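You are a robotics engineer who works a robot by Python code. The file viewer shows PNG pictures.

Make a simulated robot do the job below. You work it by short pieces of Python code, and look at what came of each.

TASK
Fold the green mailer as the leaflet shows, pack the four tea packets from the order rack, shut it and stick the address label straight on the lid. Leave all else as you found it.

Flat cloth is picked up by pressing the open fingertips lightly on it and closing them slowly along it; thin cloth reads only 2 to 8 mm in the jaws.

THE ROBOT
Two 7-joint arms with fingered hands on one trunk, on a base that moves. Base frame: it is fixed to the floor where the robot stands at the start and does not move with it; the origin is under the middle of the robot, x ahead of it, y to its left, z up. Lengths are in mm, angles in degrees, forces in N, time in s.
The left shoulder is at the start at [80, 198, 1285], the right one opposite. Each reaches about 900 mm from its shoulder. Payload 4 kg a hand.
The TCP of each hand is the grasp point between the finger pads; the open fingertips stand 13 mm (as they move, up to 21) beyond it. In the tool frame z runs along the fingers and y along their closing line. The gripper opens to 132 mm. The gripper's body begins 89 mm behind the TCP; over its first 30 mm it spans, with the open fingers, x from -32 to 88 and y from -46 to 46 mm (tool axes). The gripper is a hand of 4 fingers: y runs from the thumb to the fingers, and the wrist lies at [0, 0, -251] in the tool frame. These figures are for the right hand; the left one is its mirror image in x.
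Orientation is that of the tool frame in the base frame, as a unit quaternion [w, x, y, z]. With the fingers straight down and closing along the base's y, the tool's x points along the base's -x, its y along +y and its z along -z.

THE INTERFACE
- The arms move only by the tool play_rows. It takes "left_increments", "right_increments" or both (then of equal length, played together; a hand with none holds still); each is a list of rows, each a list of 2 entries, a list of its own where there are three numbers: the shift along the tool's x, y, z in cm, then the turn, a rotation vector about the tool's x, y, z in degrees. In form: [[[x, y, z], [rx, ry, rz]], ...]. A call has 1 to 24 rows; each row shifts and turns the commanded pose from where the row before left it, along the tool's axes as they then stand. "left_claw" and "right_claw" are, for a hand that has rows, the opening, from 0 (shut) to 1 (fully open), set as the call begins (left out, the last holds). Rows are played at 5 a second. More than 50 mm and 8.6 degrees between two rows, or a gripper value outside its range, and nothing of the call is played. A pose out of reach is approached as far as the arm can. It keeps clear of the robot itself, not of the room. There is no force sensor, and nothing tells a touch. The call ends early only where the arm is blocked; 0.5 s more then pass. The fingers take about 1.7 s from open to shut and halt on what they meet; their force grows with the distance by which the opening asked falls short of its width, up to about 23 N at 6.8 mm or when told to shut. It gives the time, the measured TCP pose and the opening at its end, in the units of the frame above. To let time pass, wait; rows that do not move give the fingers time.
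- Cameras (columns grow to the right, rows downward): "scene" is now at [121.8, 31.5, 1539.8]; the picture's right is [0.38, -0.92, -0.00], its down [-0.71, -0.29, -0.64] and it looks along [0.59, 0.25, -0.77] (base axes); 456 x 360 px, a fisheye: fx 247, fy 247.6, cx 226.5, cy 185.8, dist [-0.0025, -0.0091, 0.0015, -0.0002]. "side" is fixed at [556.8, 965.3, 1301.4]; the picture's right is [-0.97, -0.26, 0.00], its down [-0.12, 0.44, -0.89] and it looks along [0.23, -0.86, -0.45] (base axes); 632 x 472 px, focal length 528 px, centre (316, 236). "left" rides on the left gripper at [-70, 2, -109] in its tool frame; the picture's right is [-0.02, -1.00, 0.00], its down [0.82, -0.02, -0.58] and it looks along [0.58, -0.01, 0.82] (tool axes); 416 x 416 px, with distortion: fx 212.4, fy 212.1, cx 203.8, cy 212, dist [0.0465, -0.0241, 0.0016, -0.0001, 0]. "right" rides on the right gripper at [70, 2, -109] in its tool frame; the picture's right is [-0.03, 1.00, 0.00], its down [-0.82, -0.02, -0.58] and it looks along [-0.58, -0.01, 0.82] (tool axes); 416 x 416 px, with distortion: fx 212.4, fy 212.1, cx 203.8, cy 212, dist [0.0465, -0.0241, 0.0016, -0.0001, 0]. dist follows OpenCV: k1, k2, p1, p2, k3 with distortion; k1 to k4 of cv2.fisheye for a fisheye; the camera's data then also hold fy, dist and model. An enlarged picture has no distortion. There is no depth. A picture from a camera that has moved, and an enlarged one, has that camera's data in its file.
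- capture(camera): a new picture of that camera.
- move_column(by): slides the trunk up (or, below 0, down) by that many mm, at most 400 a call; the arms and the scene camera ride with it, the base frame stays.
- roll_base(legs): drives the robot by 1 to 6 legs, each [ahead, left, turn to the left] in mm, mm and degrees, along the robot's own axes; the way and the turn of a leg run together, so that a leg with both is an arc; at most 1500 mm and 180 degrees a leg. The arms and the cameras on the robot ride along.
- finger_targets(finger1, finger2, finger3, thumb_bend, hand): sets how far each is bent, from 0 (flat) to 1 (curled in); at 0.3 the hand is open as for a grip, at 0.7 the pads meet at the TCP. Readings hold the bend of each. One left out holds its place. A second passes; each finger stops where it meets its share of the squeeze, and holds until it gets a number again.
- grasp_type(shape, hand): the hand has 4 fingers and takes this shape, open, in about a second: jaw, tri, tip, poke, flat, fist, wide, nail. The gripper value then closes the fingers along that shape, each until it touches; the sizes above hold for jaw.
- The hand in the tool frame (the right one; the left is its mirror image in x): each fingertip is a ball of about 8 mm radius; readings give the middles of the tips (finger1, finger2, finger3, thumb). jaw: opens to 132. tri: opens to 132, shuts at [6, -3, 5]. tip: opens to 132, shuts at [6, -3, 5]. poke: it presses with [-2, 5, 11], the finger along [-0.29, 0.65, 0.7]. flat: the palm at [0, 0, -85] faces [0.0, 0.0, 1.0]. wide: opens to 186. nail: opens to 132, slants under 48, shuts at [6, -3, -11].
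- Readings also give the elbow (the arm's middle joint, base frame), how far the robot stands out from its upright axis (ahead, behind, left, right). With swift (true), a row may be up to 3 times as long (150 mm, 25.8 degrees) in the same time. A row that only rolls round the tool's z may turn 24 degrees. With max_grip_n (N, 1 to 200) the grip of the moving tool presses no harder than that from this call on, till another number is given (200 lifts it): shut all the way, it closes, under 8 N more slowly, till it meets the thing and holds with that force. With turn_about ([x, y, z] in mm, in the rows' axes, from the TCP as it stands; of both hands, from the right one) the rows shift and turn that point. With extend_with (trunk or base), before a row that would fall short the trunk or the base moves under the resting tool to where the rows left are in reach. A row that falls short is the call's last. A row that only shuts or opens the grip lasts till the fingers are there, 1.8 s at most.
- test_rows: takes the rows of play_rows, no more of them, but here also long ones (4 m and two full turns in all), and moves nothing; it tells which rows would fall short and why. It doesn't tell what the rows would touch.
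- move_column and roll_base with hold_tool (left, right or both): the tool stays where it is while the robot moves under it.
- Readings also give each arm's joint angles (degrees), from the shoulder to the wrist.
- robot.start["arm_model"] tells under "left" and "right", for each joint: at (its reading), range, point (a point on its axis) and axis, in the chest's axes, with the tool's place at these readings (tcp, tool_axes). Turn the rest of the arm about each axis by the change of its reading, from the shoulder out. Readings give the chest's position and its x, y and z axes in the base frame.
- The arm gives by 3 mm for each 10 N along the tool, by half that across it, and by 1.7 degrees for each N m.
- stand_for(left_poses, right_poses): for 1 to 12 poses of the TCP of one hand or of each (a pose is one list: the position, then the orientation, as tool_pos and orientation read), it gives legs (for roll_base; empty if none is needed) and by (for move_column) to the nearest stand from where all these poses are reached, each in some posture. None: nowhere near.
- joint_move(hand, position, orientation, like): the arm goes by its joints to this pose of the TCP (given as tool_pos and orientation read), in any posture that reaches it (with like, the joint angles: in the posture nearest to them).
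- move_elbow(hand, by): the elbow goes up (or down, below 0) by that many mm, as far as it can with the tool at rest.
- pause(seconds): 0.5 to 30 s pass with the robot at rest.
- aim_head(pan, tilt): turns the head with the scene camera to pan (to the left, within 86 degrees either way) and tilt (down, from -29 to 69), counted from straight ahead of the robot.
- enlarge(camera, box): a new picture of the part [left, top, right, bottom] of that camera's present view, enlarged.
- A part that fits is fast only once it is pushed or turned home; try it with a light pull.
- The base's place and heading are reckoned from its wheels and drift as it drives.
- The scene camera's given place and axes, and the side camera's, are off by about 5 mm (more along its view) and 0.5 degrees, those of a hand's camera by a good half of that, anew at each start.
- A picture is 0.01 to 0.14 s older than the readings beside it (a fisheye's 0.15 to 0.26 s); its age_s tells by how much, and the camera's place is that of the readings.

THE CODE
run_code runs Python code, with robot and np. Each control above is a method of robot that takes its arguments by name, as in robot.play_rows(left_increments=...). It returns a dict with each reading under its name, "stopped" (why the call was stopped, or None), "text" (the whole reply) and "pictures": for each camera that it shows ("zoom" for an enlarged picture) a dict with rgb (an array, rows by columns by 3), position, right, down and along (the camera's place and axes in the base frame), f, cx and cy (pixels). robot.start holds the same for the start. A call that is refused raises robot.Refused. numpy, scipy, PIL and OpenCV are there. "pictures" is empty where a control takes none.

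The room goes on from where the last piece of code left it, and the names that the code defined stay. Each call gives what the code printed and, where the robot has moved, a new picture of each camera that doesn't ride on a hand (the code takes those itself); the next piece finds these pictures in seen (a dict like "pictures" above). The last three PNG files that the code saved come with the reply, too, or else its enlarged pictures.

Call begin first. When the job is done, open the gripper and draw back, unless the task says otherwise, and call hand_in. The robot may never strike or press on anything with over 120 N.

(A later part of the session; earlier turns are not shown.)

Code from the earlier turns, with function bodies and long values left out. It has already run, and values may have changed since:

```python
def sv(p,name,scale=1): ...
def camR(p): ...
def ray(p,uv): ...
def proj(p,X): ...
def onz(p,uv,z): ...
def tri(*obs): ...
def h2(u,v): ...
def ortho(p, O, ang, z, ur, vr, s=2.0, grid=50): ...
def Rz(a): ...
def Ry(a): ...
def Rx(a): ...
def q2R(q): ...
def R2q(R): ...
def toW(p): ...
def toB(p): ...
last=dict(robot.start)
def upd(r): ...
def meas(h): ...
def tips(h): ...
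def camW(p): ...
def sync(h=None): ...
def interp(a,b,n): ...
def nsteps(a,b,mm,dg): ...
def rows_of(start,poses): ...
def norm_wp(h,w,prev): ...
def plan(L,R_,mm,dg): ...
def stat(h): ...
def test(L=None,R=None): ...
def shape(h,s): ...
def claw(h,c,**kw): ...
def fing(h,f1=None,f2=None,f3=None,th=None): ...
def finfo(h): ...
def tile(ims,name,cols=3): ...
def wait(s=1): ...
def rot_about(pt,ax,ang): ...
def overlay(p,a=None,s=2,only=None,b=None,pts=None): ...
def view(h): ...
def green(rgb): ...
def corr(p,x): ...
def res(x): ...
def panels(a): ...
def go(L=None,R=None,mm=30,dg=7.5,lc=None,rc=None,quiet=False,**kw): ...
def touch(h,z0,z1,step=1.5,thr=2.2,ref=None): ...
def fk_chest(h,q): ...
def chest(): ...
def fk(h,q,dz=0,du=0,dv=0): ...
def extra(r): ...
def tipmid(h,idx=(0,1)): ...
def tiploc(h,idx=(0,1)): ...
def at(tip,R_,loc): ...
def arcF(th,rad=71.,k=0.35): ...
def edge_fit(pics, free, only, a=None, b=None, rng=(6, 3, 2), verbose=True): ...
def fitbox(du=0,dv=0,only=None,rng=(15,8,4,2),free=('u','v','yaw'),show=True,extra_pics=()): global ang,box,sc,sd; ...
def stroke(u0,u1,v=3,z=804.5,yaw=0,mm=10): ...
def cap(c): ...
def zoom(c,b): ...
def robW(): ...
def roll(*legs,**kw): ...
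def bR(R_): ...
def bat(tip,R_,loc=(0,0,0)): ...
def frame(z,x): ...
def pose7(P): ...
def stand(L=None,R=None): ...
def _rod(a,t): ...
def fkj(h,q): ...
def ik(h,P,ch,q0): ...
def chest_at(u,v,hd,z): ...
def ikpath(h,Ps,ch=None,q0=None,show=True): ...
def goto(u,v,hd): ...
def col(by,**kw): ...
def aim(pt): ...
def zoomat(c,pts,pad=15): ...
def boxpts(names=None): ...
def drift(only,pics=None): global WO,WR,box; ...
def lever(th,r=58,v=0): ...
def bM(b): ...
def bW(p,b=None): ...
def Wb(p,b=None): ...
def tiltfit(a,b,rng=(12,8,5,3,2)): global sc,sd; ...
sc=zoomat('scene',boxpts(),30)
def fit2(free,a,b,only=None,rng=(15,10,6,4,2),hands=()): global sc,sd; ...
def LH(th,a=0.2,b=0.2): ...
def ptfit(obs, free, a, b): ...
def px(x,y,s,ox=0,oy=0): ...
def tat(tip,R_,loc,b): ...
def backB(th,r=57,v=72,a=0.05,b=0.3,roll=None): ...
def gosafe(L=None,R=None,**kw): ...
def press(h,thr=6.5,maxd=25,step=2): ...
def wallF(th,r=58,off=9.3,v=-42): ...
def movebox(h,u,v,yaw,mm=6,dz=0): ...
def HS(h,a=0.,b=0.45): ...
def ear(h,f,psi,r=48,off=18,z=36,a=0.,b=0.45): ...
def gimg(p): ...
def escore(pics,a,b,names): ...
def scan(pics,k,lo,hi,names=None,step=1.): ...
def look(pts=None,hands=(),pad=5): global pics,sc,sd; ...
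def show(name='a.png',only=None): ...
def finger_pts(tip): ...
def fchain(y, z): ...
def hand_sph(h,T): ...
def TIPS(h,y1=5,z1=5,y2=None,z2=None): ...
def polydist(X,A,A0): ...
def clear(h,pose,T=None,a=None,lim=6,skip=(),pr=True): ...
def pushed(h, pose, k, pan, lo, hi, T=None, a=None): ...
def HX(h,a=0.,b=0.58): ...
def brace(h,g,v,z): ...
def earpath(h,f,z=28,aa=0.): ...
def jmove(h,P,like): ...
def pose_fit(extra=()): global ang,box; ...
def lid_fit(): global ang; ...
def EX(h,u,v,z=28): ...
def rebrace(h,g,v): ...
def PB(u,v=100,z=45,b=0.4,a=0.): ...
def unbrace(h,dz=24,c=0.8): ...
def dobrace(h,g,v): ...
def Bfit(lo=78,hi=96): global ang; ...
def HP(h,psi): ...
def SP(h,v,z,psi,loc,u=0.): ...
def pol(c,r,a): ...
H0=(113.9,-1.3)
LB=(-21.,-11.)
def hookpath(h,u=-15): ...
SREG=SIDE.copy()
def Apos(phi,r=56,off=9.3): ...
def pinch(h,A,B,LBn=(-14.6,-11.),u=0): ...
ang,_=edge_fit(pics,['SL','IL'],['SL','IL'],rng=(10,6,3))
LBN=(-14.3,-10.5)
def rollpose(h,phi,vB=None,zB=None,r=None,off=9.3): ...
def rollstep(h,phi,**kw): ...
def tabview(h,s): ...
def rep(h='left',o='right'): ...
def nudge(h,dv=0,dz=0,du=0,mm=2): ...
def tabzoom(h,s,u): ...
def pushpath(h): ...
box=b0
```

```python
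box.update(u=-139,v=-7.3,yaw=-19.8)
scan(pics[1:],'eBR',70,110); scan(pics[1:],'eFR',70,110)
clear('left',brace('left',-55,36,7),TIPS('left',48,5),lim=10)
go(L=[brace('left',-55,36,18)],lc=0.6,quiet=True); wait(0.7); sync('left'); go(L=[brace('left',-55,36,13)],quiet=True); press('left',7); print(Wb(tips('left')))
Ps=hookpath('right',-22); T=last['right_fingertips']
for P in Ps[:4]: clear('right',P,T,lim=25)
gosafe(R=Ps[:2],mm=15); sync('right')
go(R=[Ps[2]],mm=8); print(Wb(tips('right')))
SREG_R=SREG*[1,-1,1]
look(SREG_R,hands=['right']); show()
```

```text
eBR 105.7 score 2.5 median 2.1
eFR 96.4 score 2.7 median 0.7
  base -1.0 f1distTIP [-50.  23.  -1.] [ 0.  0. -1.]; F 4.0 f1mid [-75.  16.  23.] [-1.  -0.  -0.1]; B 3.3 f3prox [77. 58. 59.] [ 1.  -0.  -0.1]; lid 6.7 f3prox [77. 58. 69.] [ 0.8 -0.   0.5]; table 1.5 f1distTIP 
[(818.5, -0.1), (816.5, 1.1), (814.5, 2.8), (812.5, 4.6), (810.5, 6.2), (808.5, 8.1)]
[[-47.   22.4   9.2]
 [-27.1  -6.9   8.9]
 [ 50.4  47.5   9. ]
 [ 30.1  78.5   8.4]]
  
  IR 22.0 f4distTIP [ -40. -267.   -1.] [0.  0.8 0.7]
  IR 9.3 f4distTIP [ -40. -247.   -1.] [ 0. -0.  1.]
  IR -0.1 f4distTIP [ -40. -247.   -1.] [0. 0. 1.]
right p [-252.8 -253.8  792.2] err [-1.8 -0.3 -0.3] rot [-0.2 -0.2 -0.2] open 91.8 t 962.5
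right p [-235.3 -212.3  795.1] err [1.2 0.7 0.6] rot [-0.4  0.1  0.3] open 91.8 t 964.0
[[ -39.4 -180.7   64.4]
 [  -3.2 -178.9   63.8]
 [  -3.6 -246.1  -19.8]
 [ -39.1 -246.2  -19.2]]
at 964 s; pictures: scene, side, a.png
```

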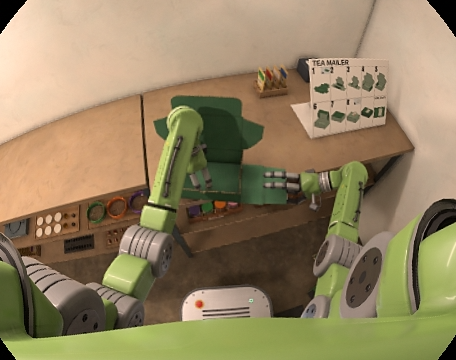

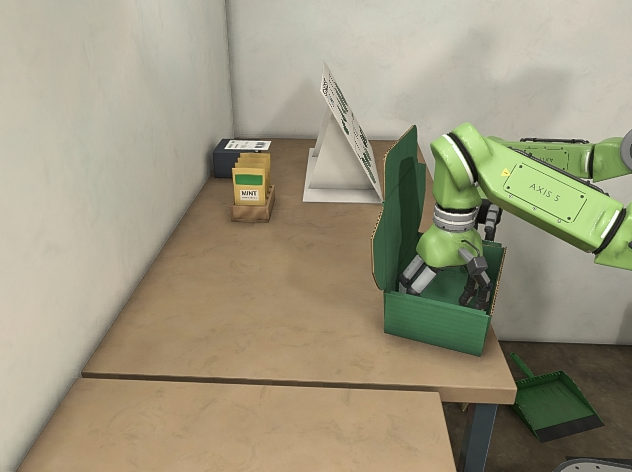

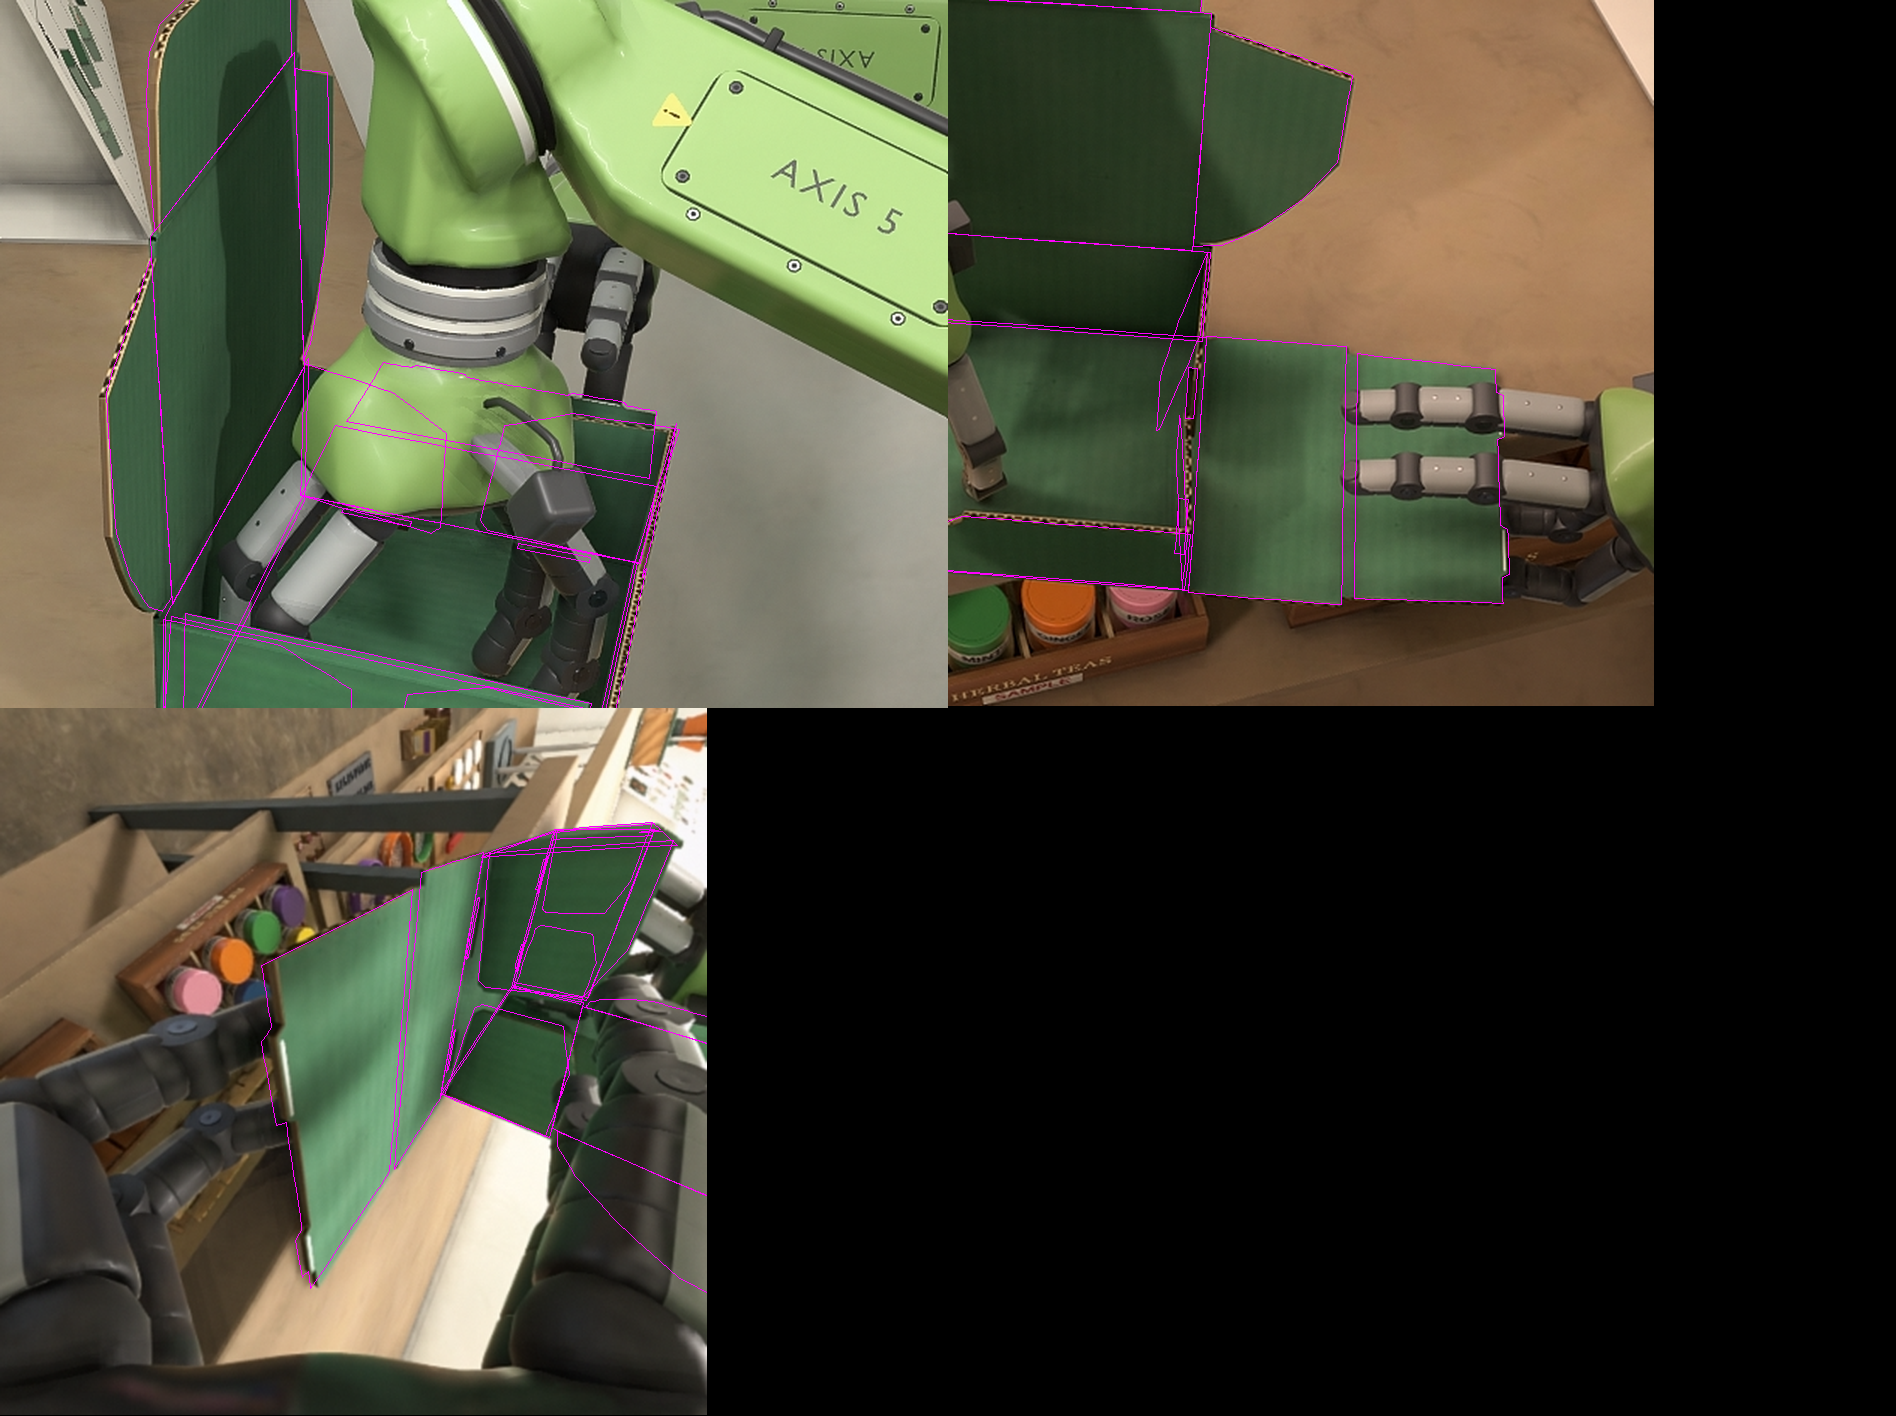

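```python
ang.update(eBR=91,eFR=94)
gosafe(R=Ps[3:]+[SP('right',*pol(H0,133,c),p,LB,-14) for c,p in ((65,10),(75,13),(85,16),(92,18))],mm=5,dg=3); wait(0.5); print(Wb(tips('right')))
ang.update(SR=88,IR=15); look(SREG_R,hands=['right']); show('b.png')
gosafe(R=[SP('right',*pol(H0,133,70),15,LB,-12),SP('right',235,100,20,LB,-5),SP('right',285,60,22,LB,0)],mm=10); sync('right')
shape('right','nail'); claw('right',0.1); wait(2); fing('right',0.3,0.3); wait(2.5); finfo('right')
look(SREG_R,hands=['right']); ang.update(SR=55,IR=5); ang,box2=edge_fit(pics[1:],['SR','IR'],['SR','IR'],rng=(10,6,3)); show(); stat('left')
```

```text
right p [-182.7  -88.8  951. ] err [0.7 0.6 0.3] rot [-0.2  0.2  0.5] open 92.0 t 975.6
[[ -31.2  -65.6  229.2]
 [   4.9  -63.7  228.8]
 [   4.9 -108.5  132. ]
 [ -31.8 -108.3  133. ]]
right p [-227.7 -260.2  877.9] err [ 1.7 -1.8  0. ] rot [-0.2  0.3  0.2] open 91.9 t 980.8
right fingers 75.0 [0.3, 0.3, 0.71, 0.52] [[18.0, 73.8, 5.8], [-18.2, 74.2, 5.5], [-17.6, -15.1, -10.8], [18.3, -15.0, -11.3]]
{'SR': 58.2, 'IR': 5.0} n [80, 46] med 0.42
left p [-124.3   25.3  816.6] err [ 2.5 -1.3  8.1] rot [-0.2  0.1  0.3] open 79.3 t 990.4
at 990 s; pictures: scene, side, b.png, a.png
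```

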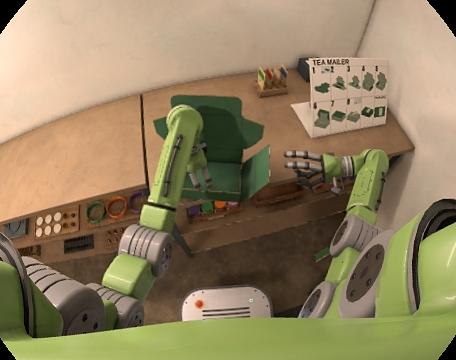

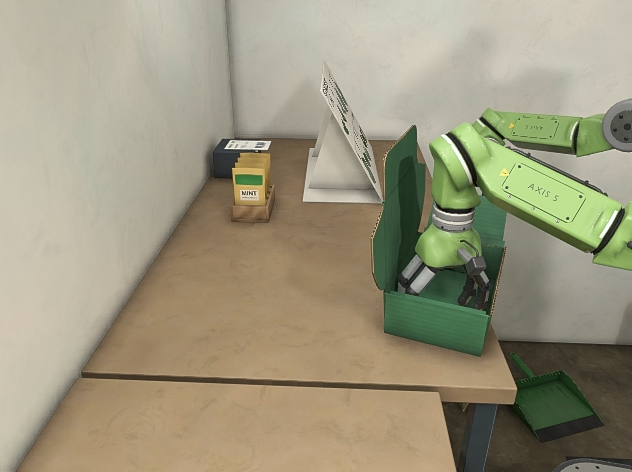

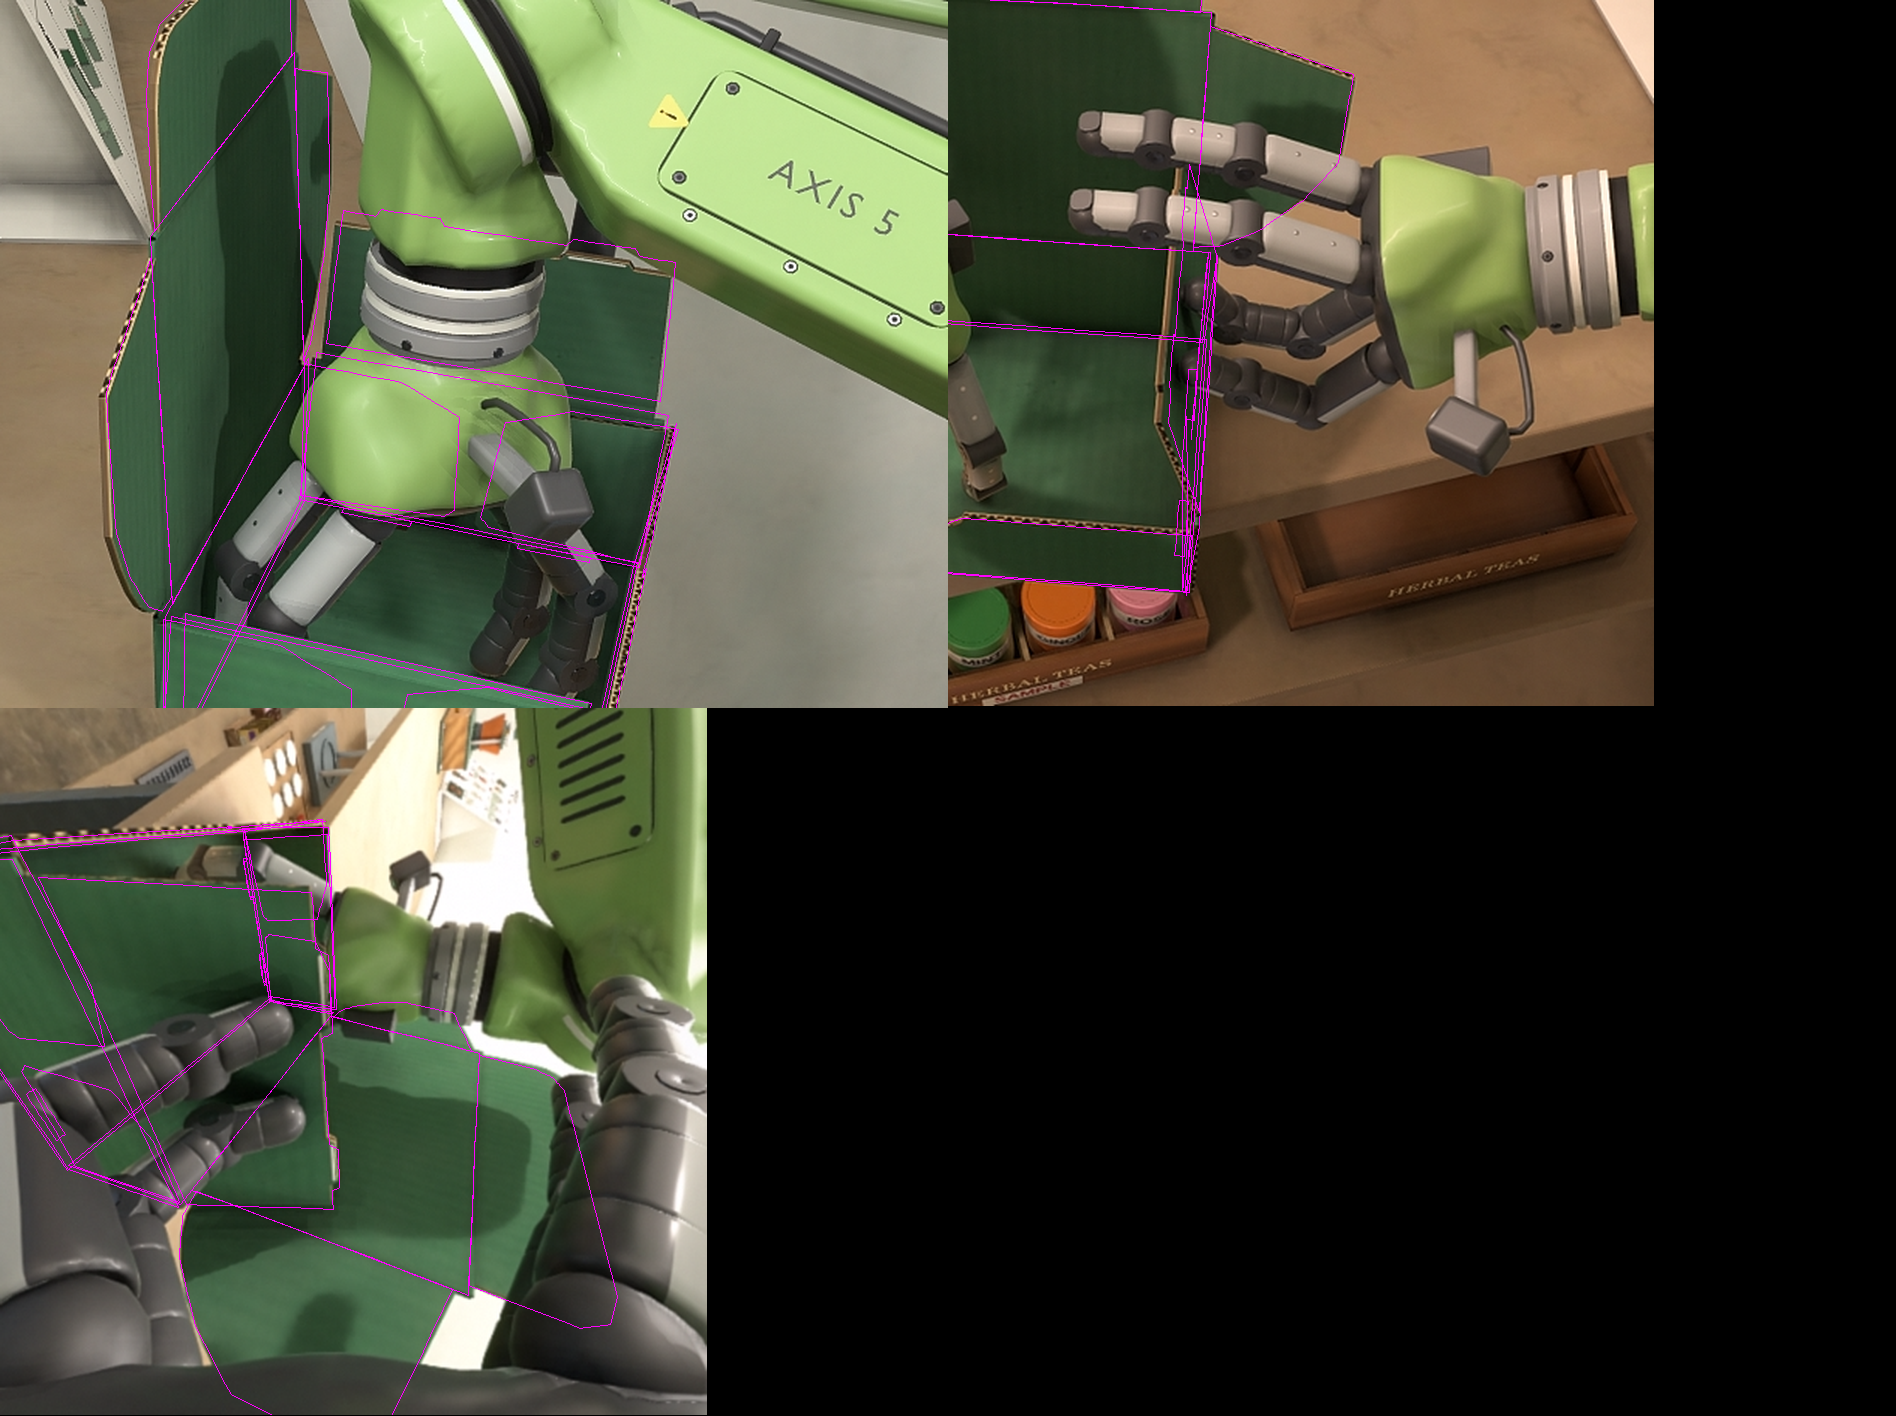

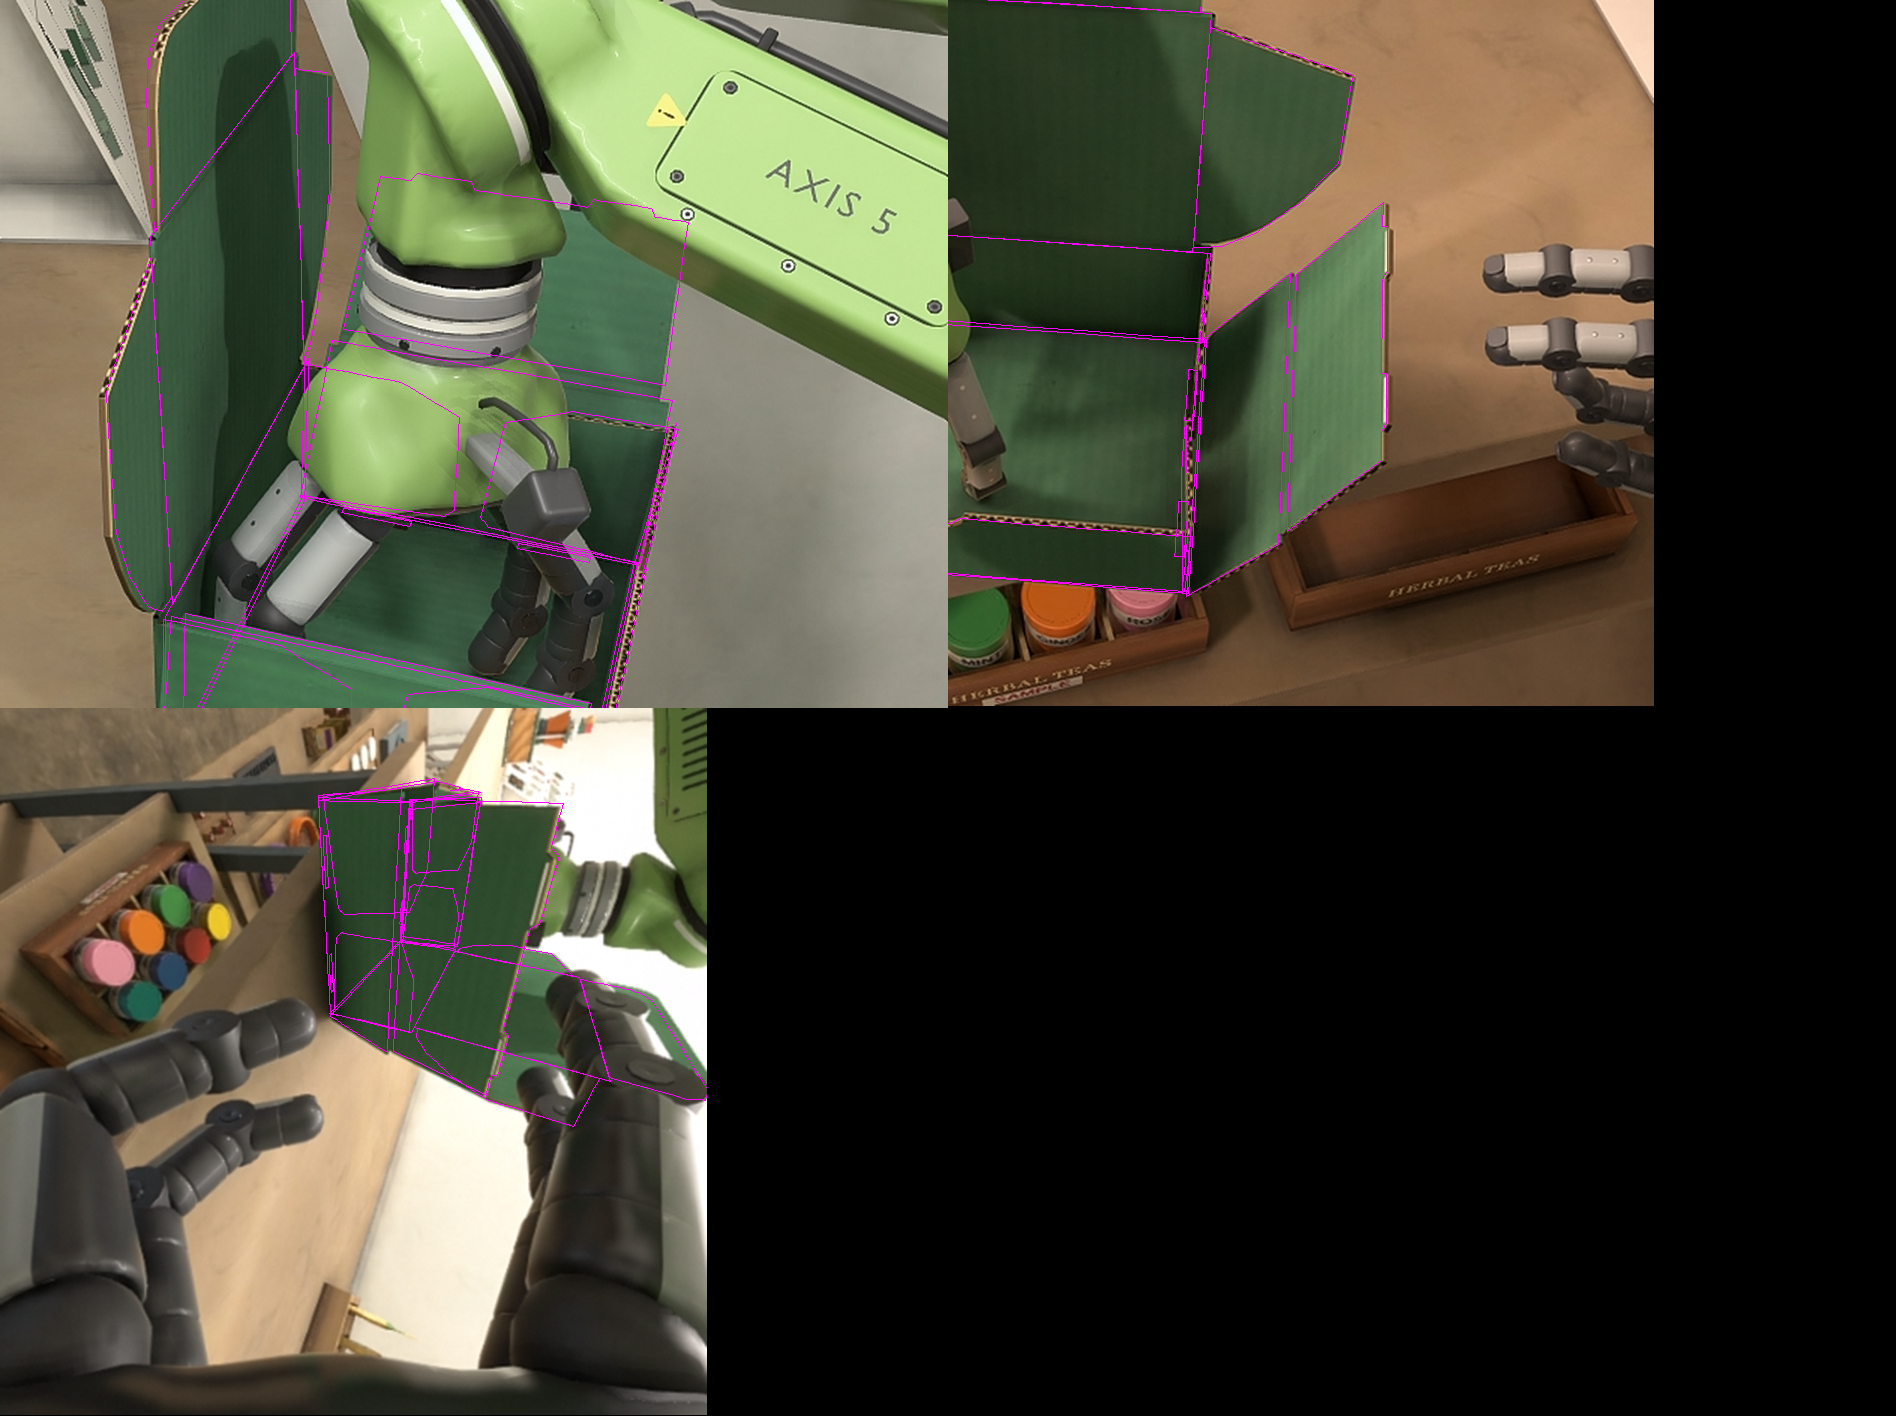

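```python
path=pushpath('right'); T=last['right_fingertips']; okk=True
for P,(S,I) in zip(path,[(58,5),(58,5),(58,7),(64,10),(72,14),(82,16),(88,18),(90,20),(90,32)]):
    o=clear('right',P,T,{**ang,'SR':S,'IR':I},lim=8); okk&=('table' not in o or o['table'][0]>3)
assert okk
test(R=path+[rollpose('right',p)[0] for p in (45,75,105,135,165,180)])
gosafe(R=path[:2],mm=10); sync('right')
gosafe(R=path[2:],mm=5,dg=3); wait(0.5); print(Wb(tips('right')))
for phi in (45,58,70,82,94,104,114,122): rollstep('right',phi)
ang.update(SR=90,IR=122); look(SREG_R,hands=['left','right']); show(only=['IR','SR','F'])
```

```text
IR 4.3 f2distTIP [  18. -178.  114.] [0.  0.9 0.4]
  IR -2.0 f2distTIP [  18. -163.  122.] [0.  1.  0.3]
  IR -2.7 f1distTIP [ -18. -141.  128.] [0.  1.  0.1]
  IR -0.7 f1distTIP [ -18. -116.  131.] [ 0.   1.  -0.1]
  IR -1.0 f1distTIP [ -18. -101.  130.] [ 0.   1.  -0.3]
  IR -0.8 f1distTIP [-18. -94. 130.] [ 0.   0.9 -0.3]
  IR -0.8 f1distTIP [-18. -83. 125.] [-0.   0.8 -0.5]
every row is in reach
right fingertips at the last pose, as now bent (base frame): [[511.0, 171.0, 814.0], [547.0, 166.0, 814.0], [537.0, 81.0, 842.0], [501.0, 85.0, 842.0]]
right p [-220.6 -233.1  833.6] err [0.7 2.6 1. ] rot [-0.1 -0.1  0. ] open 75.0 t 992.9
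right p [-180.9 -120.2  863.6] err [-1.5 -0.7 -0.1] rot [ 0.3 -0.1  0.3] open 74.9 t 999.4
[[ -17.8  -91.2  131.3]
 [  18.8  -91.2  130. ]
 [  18.  -135.    50.8]
 [ -18.  -134.5   51.5]]
45 psi 21 yA 74.1 A [-81.  123.4] want [ 78.6 123.1] B [-126.5   45.5] [-126.2   46.8] err [-1.1 -1.3  0.2] [0.3, 0.3, 0.71, 0.52]
58 psi 29 yA 72.3 A [-70.9 115.5] want [ 68.4 114.2] B [-126.6   46.4] [-125.9   46.5] err [-1.3 -1.6  1.1] [0.31, 0.31, 0.71, 0.52]
70 psi 37 yA 69.8 A [-62.  104.7] want [ 61.  104.1] B [-125.8   46. ] [-125.1   46. ] err [-1.2 -1.1  0.5] [0.33, 0.32, 0.71, 0.52]
82 psi 44 yA 66.5 A [-55.5  95.8] want [55.8 92.9] B [-124.9   47.4] [-124.    47.5] err [-0.6 -0.5  1.9] [0.34, 0.34, 0.71, 0.52]
94 psi 52 yA 62.3 A [-52.9  83. ] want [53.  80.8] B [-125.3   46.4] [-124.    46.4] err [-1.  -0.7  0.9] [0.36, 0.36, 0.71, 0.94]
104 psi 58 yA 58.6 A [-53.   72.8] want [52.5 70.5] B [-124.7   47.4] [-124.9   47.5] err [-0.3 -1.   1.6] [0.39, 0.39, 0.71, 0.98]
114 psi 64 yA 54.7 A [-52.  63.] want [53.9 60.3] B [-124.4   43.1] [-124.9   45.2] err [-0.6 -1.   0. ] [0.4, 0.39, 0.71, 0.96]
122 psi 69 yA 51.1 A [-56.7  53.3] want [56.2 52.4] B [-124.8   42.9] [-125.2   45. ] err [-1.1 -1.2  0.6] [0.43, 0.44, 0.71, 0.93]
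at 1020 s; pictures: scene, side, a.png
```

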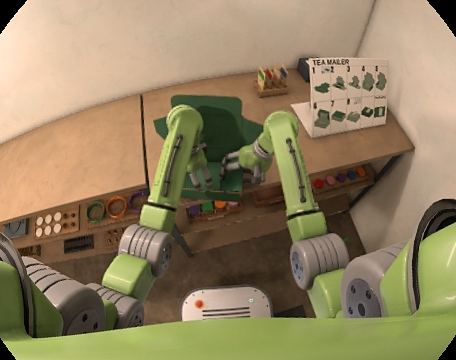

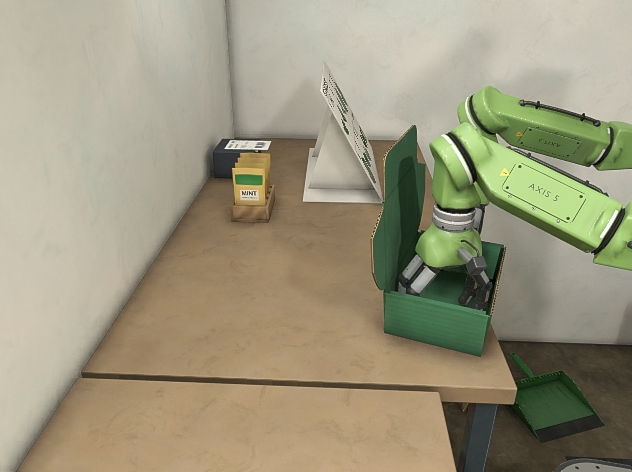

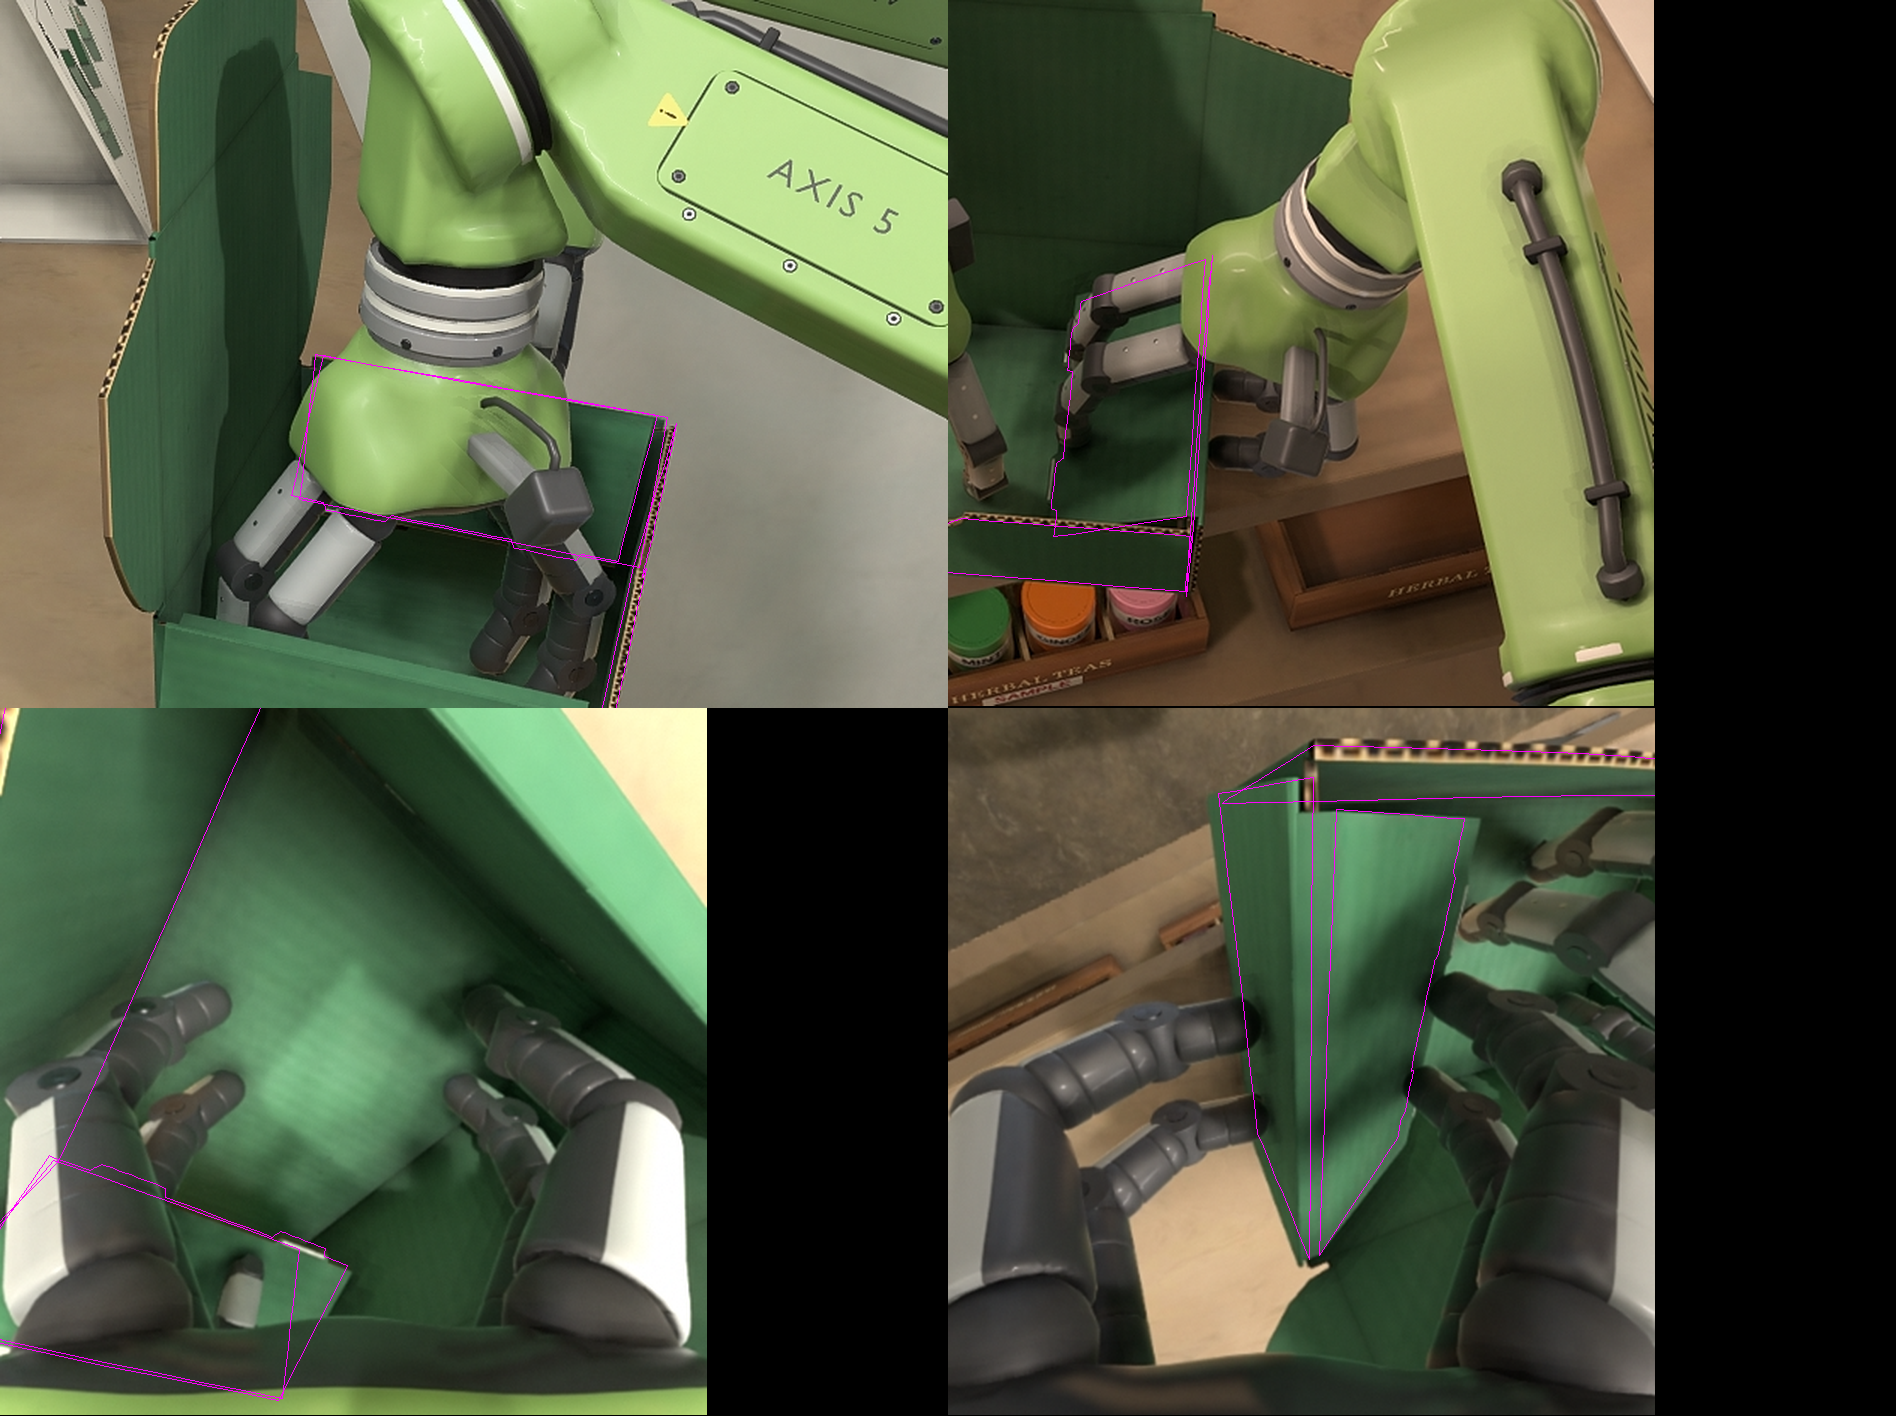

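```python
for phi,r,zB in ((130,56,43),(138,57,40),(146,58,37),(153,59,34),(160,60,31.5)): rollstep('right',phi,r=r,zB=zB)
nudge('left',dz=-3)
wait(0.5); rep('right','left')
ang.update(SR=90,IR=160); look(SREG_R,hands=['right']); pics.append(tabview('left',-1)); show(only=['slot-138','slot-1-38','F'])
```

```text
130 psi 74 yA 47.1 A [-57.1  45. ] want [59.5 45. ] B [-125.3   40.3] [-125.5   42.4] err [-0.8 -1.7 -1.3] [0.43, 0.43, 0.71, 0.99]
138 psi 78 yA 43.3 A [-65.4  38.4] want [63.9 38.1] B [-125.7   40. ] [-125.8   42.3] err [-1.1 -1.9  1.5] [0.49, 0.48, 0.71, 0.97]
146 psi 81 yA 38.7 A [-72.6  29.1] want [69.1 31.8] B [-125.3   34.8] [-125.9   37.4] err [-1.1 -1.5 -0.9] [0.53, 0.54, 0.71, 0.96]
153 psi 83 yA 34.1 A [-72.8  24.8] want [74.3 27. ] B [-124.4   32.1] [-124.9   34.8] err [-1.  -0.6 -0.6] [0.54, 0.54, 0.71, 0.52]
160 psi 86 yA 28.8 A [-77.8  18. ] want [80.  22.9] B [-125.1   29.7] [-125.4   30.7] err [-0.6 -1.3 -0.6] [0.56, 0.56, 0.71, 0.96]
A [-78.3  18.8] [-80.9  17.6] B [-125.    29.4] [-125.5   31.4] err [-0.9 -1.1 -0.9] [0.57, 0.58, 0.71, 0.52] other [ 1.9 -2.  11.8]
at 1033 s; pictures: scene, side, a.png
```

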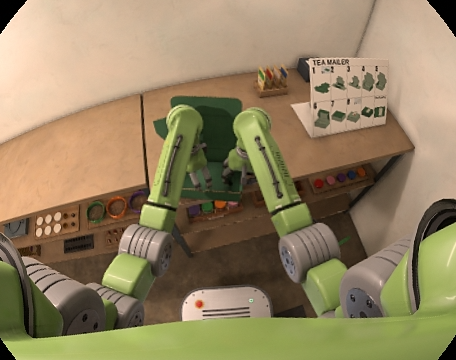

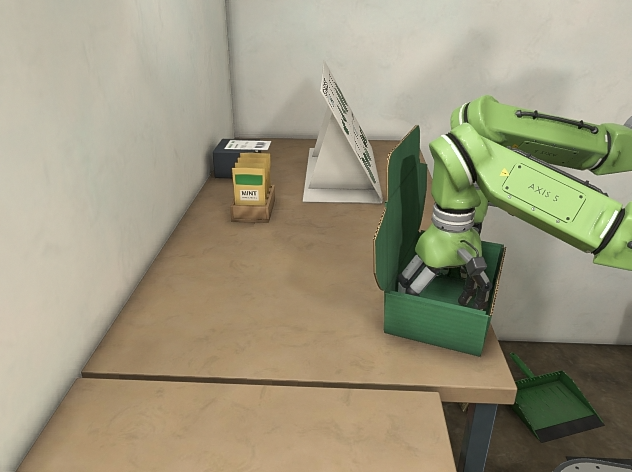

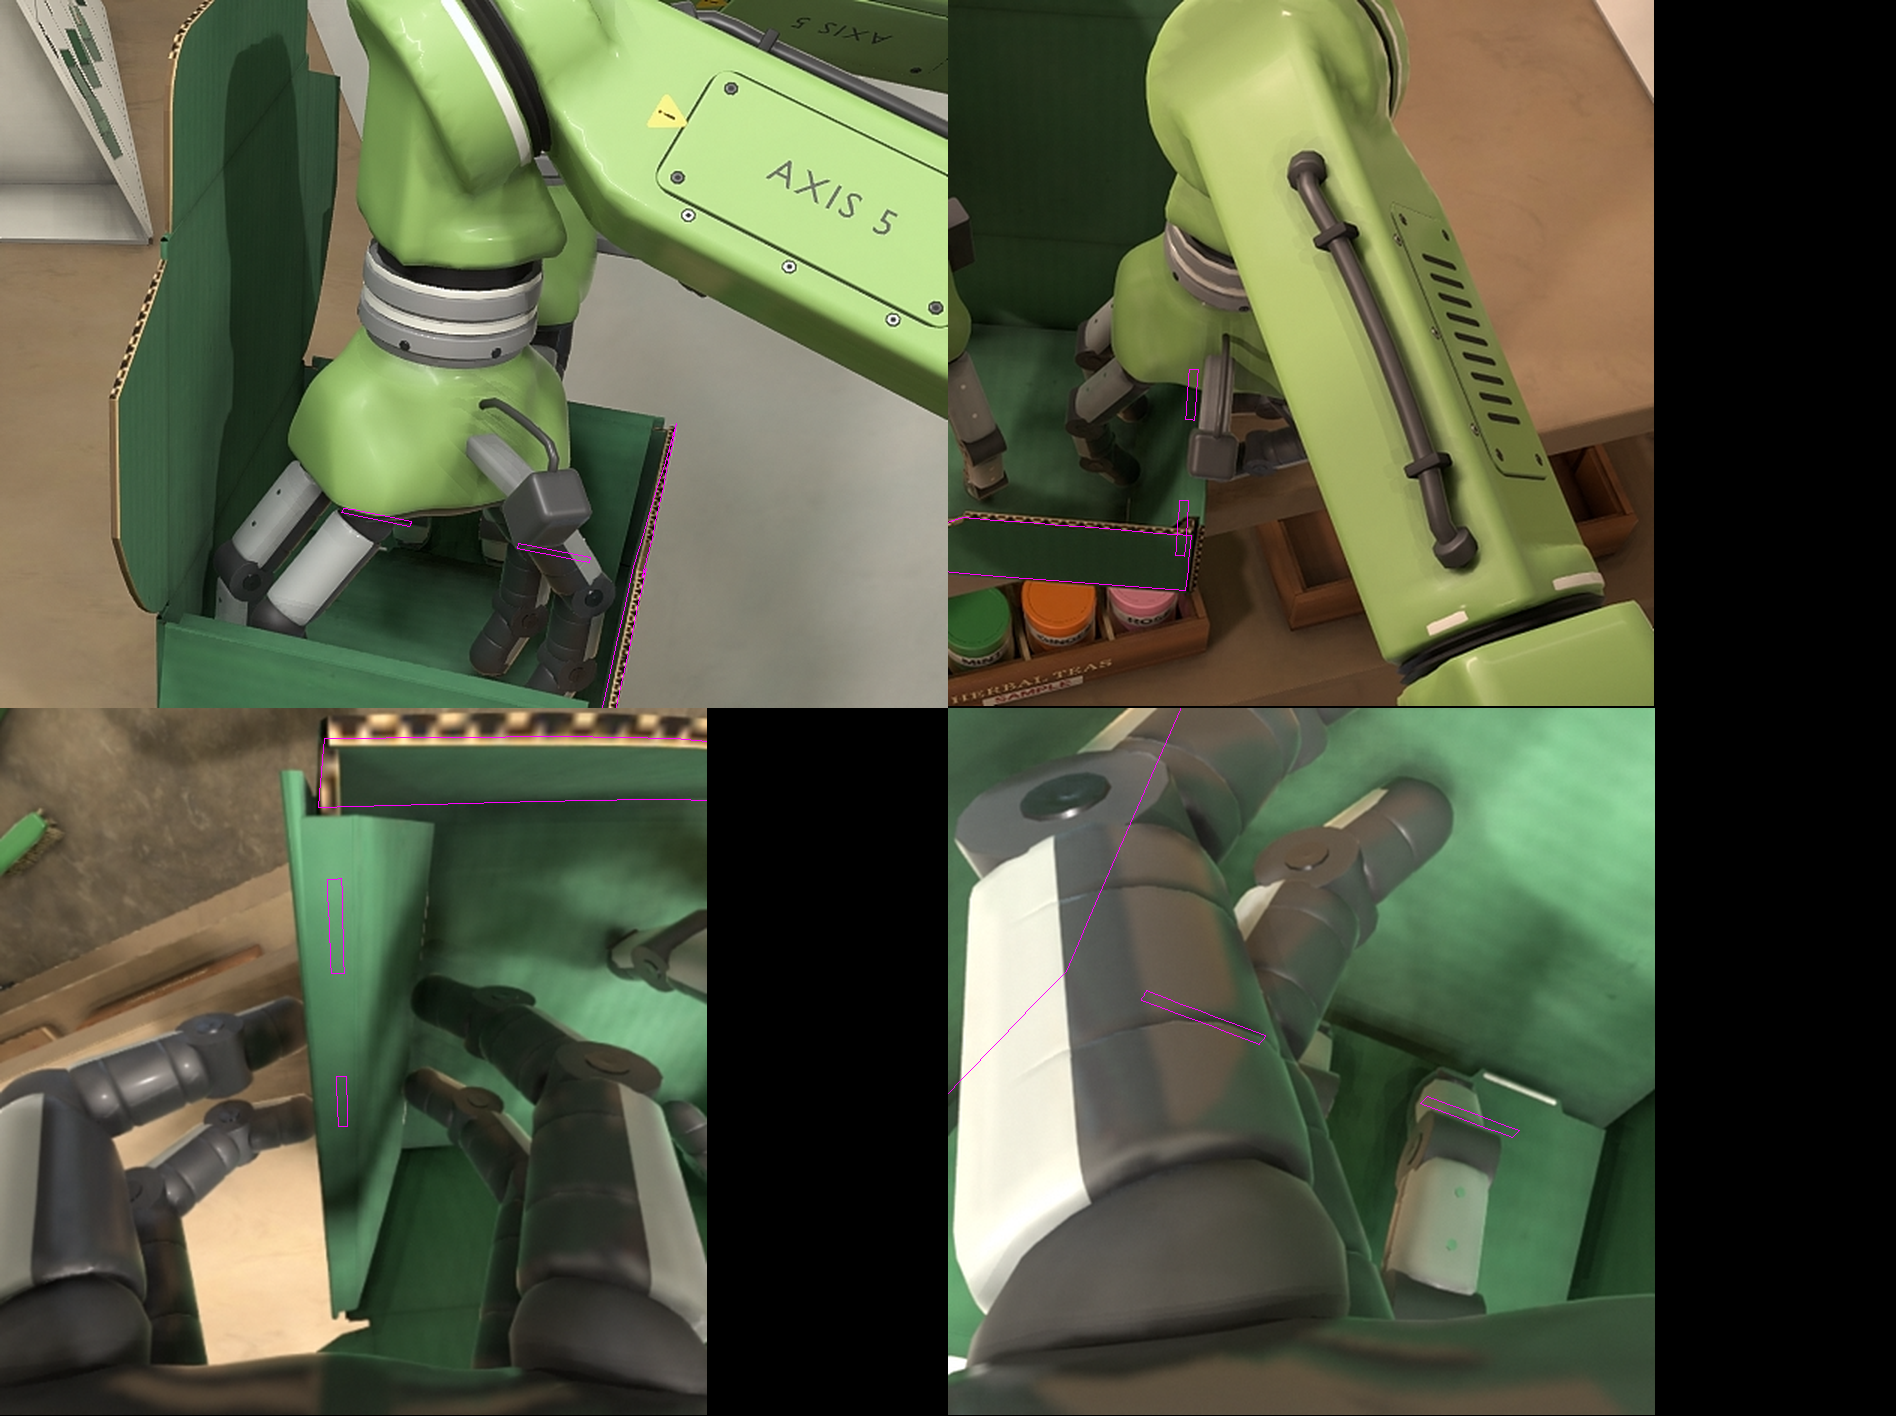

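```python
P=SP('right',122.8,31,93,LBN); go(R=[P],mm=3,dg=2,quiet=True); rep('right','left')
fing('right',0.72,0.72); wait(1); rep('right','left')
fing('right',None,None,0.76,0.76); wait(1.5); rep('right','left')
for i in range(11):
    nudge('right',dv=2,dz=0.3); wait(0.5); rep('right','left')
    if -Wb(tips('right'))[:2,1].mean()>98: break
look(SREG_R,hands=['right']); pics.append(tabview('left',-1)); show(only=['slot-138','slot-1-38','F'])
```

```text
A [-76.6  12.5] [-77.8  12.9] B [-123.8   29.6] [-124.    31.7] err [-1.7  0.6 -0.3] [0.55, 0.56, 0.71, 0.52] other [ 1.9 -2.  11.8]
A [-81.4  12.8] [-81.6  11.3] B [-122.7   30.7] [-123.2   31.3] err [0.2 1.5 0.5] [0.59, 0.59, 0.7, 0.51] other [ 1.8 -2.1 11.9]
A [-83.9  11.5] [-84.7  11.9] B [-123.4   28.1] [-122.4   25.3] err [-1.  -1.3  1.1] [0.58, 0.58, 0.71, 0.6] other [ 1.8 -2.2 11.7]
A [-84.7  12.6] [-85.5  13. ] B [-124.2   29.2] [-123.2   26.4] err [-0.6 -0.1  1.9] [0.58, 0.58, 0.71, 0.6] other [ 1.9 -2.1 11.8]
A [-84.8  11.7] [-85.6  11.9] B [-123.3   29. ] [-122.2   24.9] err [0.4 1.5 0.5] [0.58, 0.58, 0.72, 0.6] other [ 2.2 -2.1 11.1]
A [-86.8  11.7] [-87.6  11.9] B [-123.8   29.6] [-123.7   25. ] err [-0.3  1.7  0.2] [0.58, 0.58, 0.72, 0.61] other [ 2.  -2.2 10.9]
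A [-89.2  12.5] [-89.2  12.9] B [-124.1   28.2] [-124.3   23.7] err [-0.7  1.4  0.7] [0.58, 0.58, 0.73, 0.65] other [ 2.  -2.3 10.9]
A [-89.3  12.5] [-89.3  12.9] B [-123.5   27.8] [-123.4   23.8] err [1.  2.8 0.4] [0.58, 0.58, 0.73, 0.65] other [ 2.1 -2.2 10.9]
A [-91.7  12.2] [-91.6  12.7] B [-123.4   25.7] [-123.9   21.2] err [-1.   1.7  0. ] [0.57, 0.57, 0.74, 0.71] other [ 2.  -2.3 11.6]
A [-92.2  11.6] [-92.2  11.9] B [-122.2   24.9] [-122.    16.8] err [-0.2  3.  -1. ] [0.57, 0.57, 0.75, 0.7] other [ 0.8 -2.1 11.1]
A [-94.5  12.5] [-94.5  12.9] B [-123.5   25.7] [-123.3   18.9] err [ 0.7  2.3 -0.4] [0.57, 0.57, 0.75, 0.7] other [ 1.2 -2.  11.5]
A [-100.    11.9] [-100.3   12.9] B [-124.3   25.2] [-123.1   15.6] err [-0.7  1.1 -1.3] [0.58, 0.57, 0.76, 0.7] other [ 0.9 -2.1 11.1]
at 1051 s; pictures: scene, side, a.png
```

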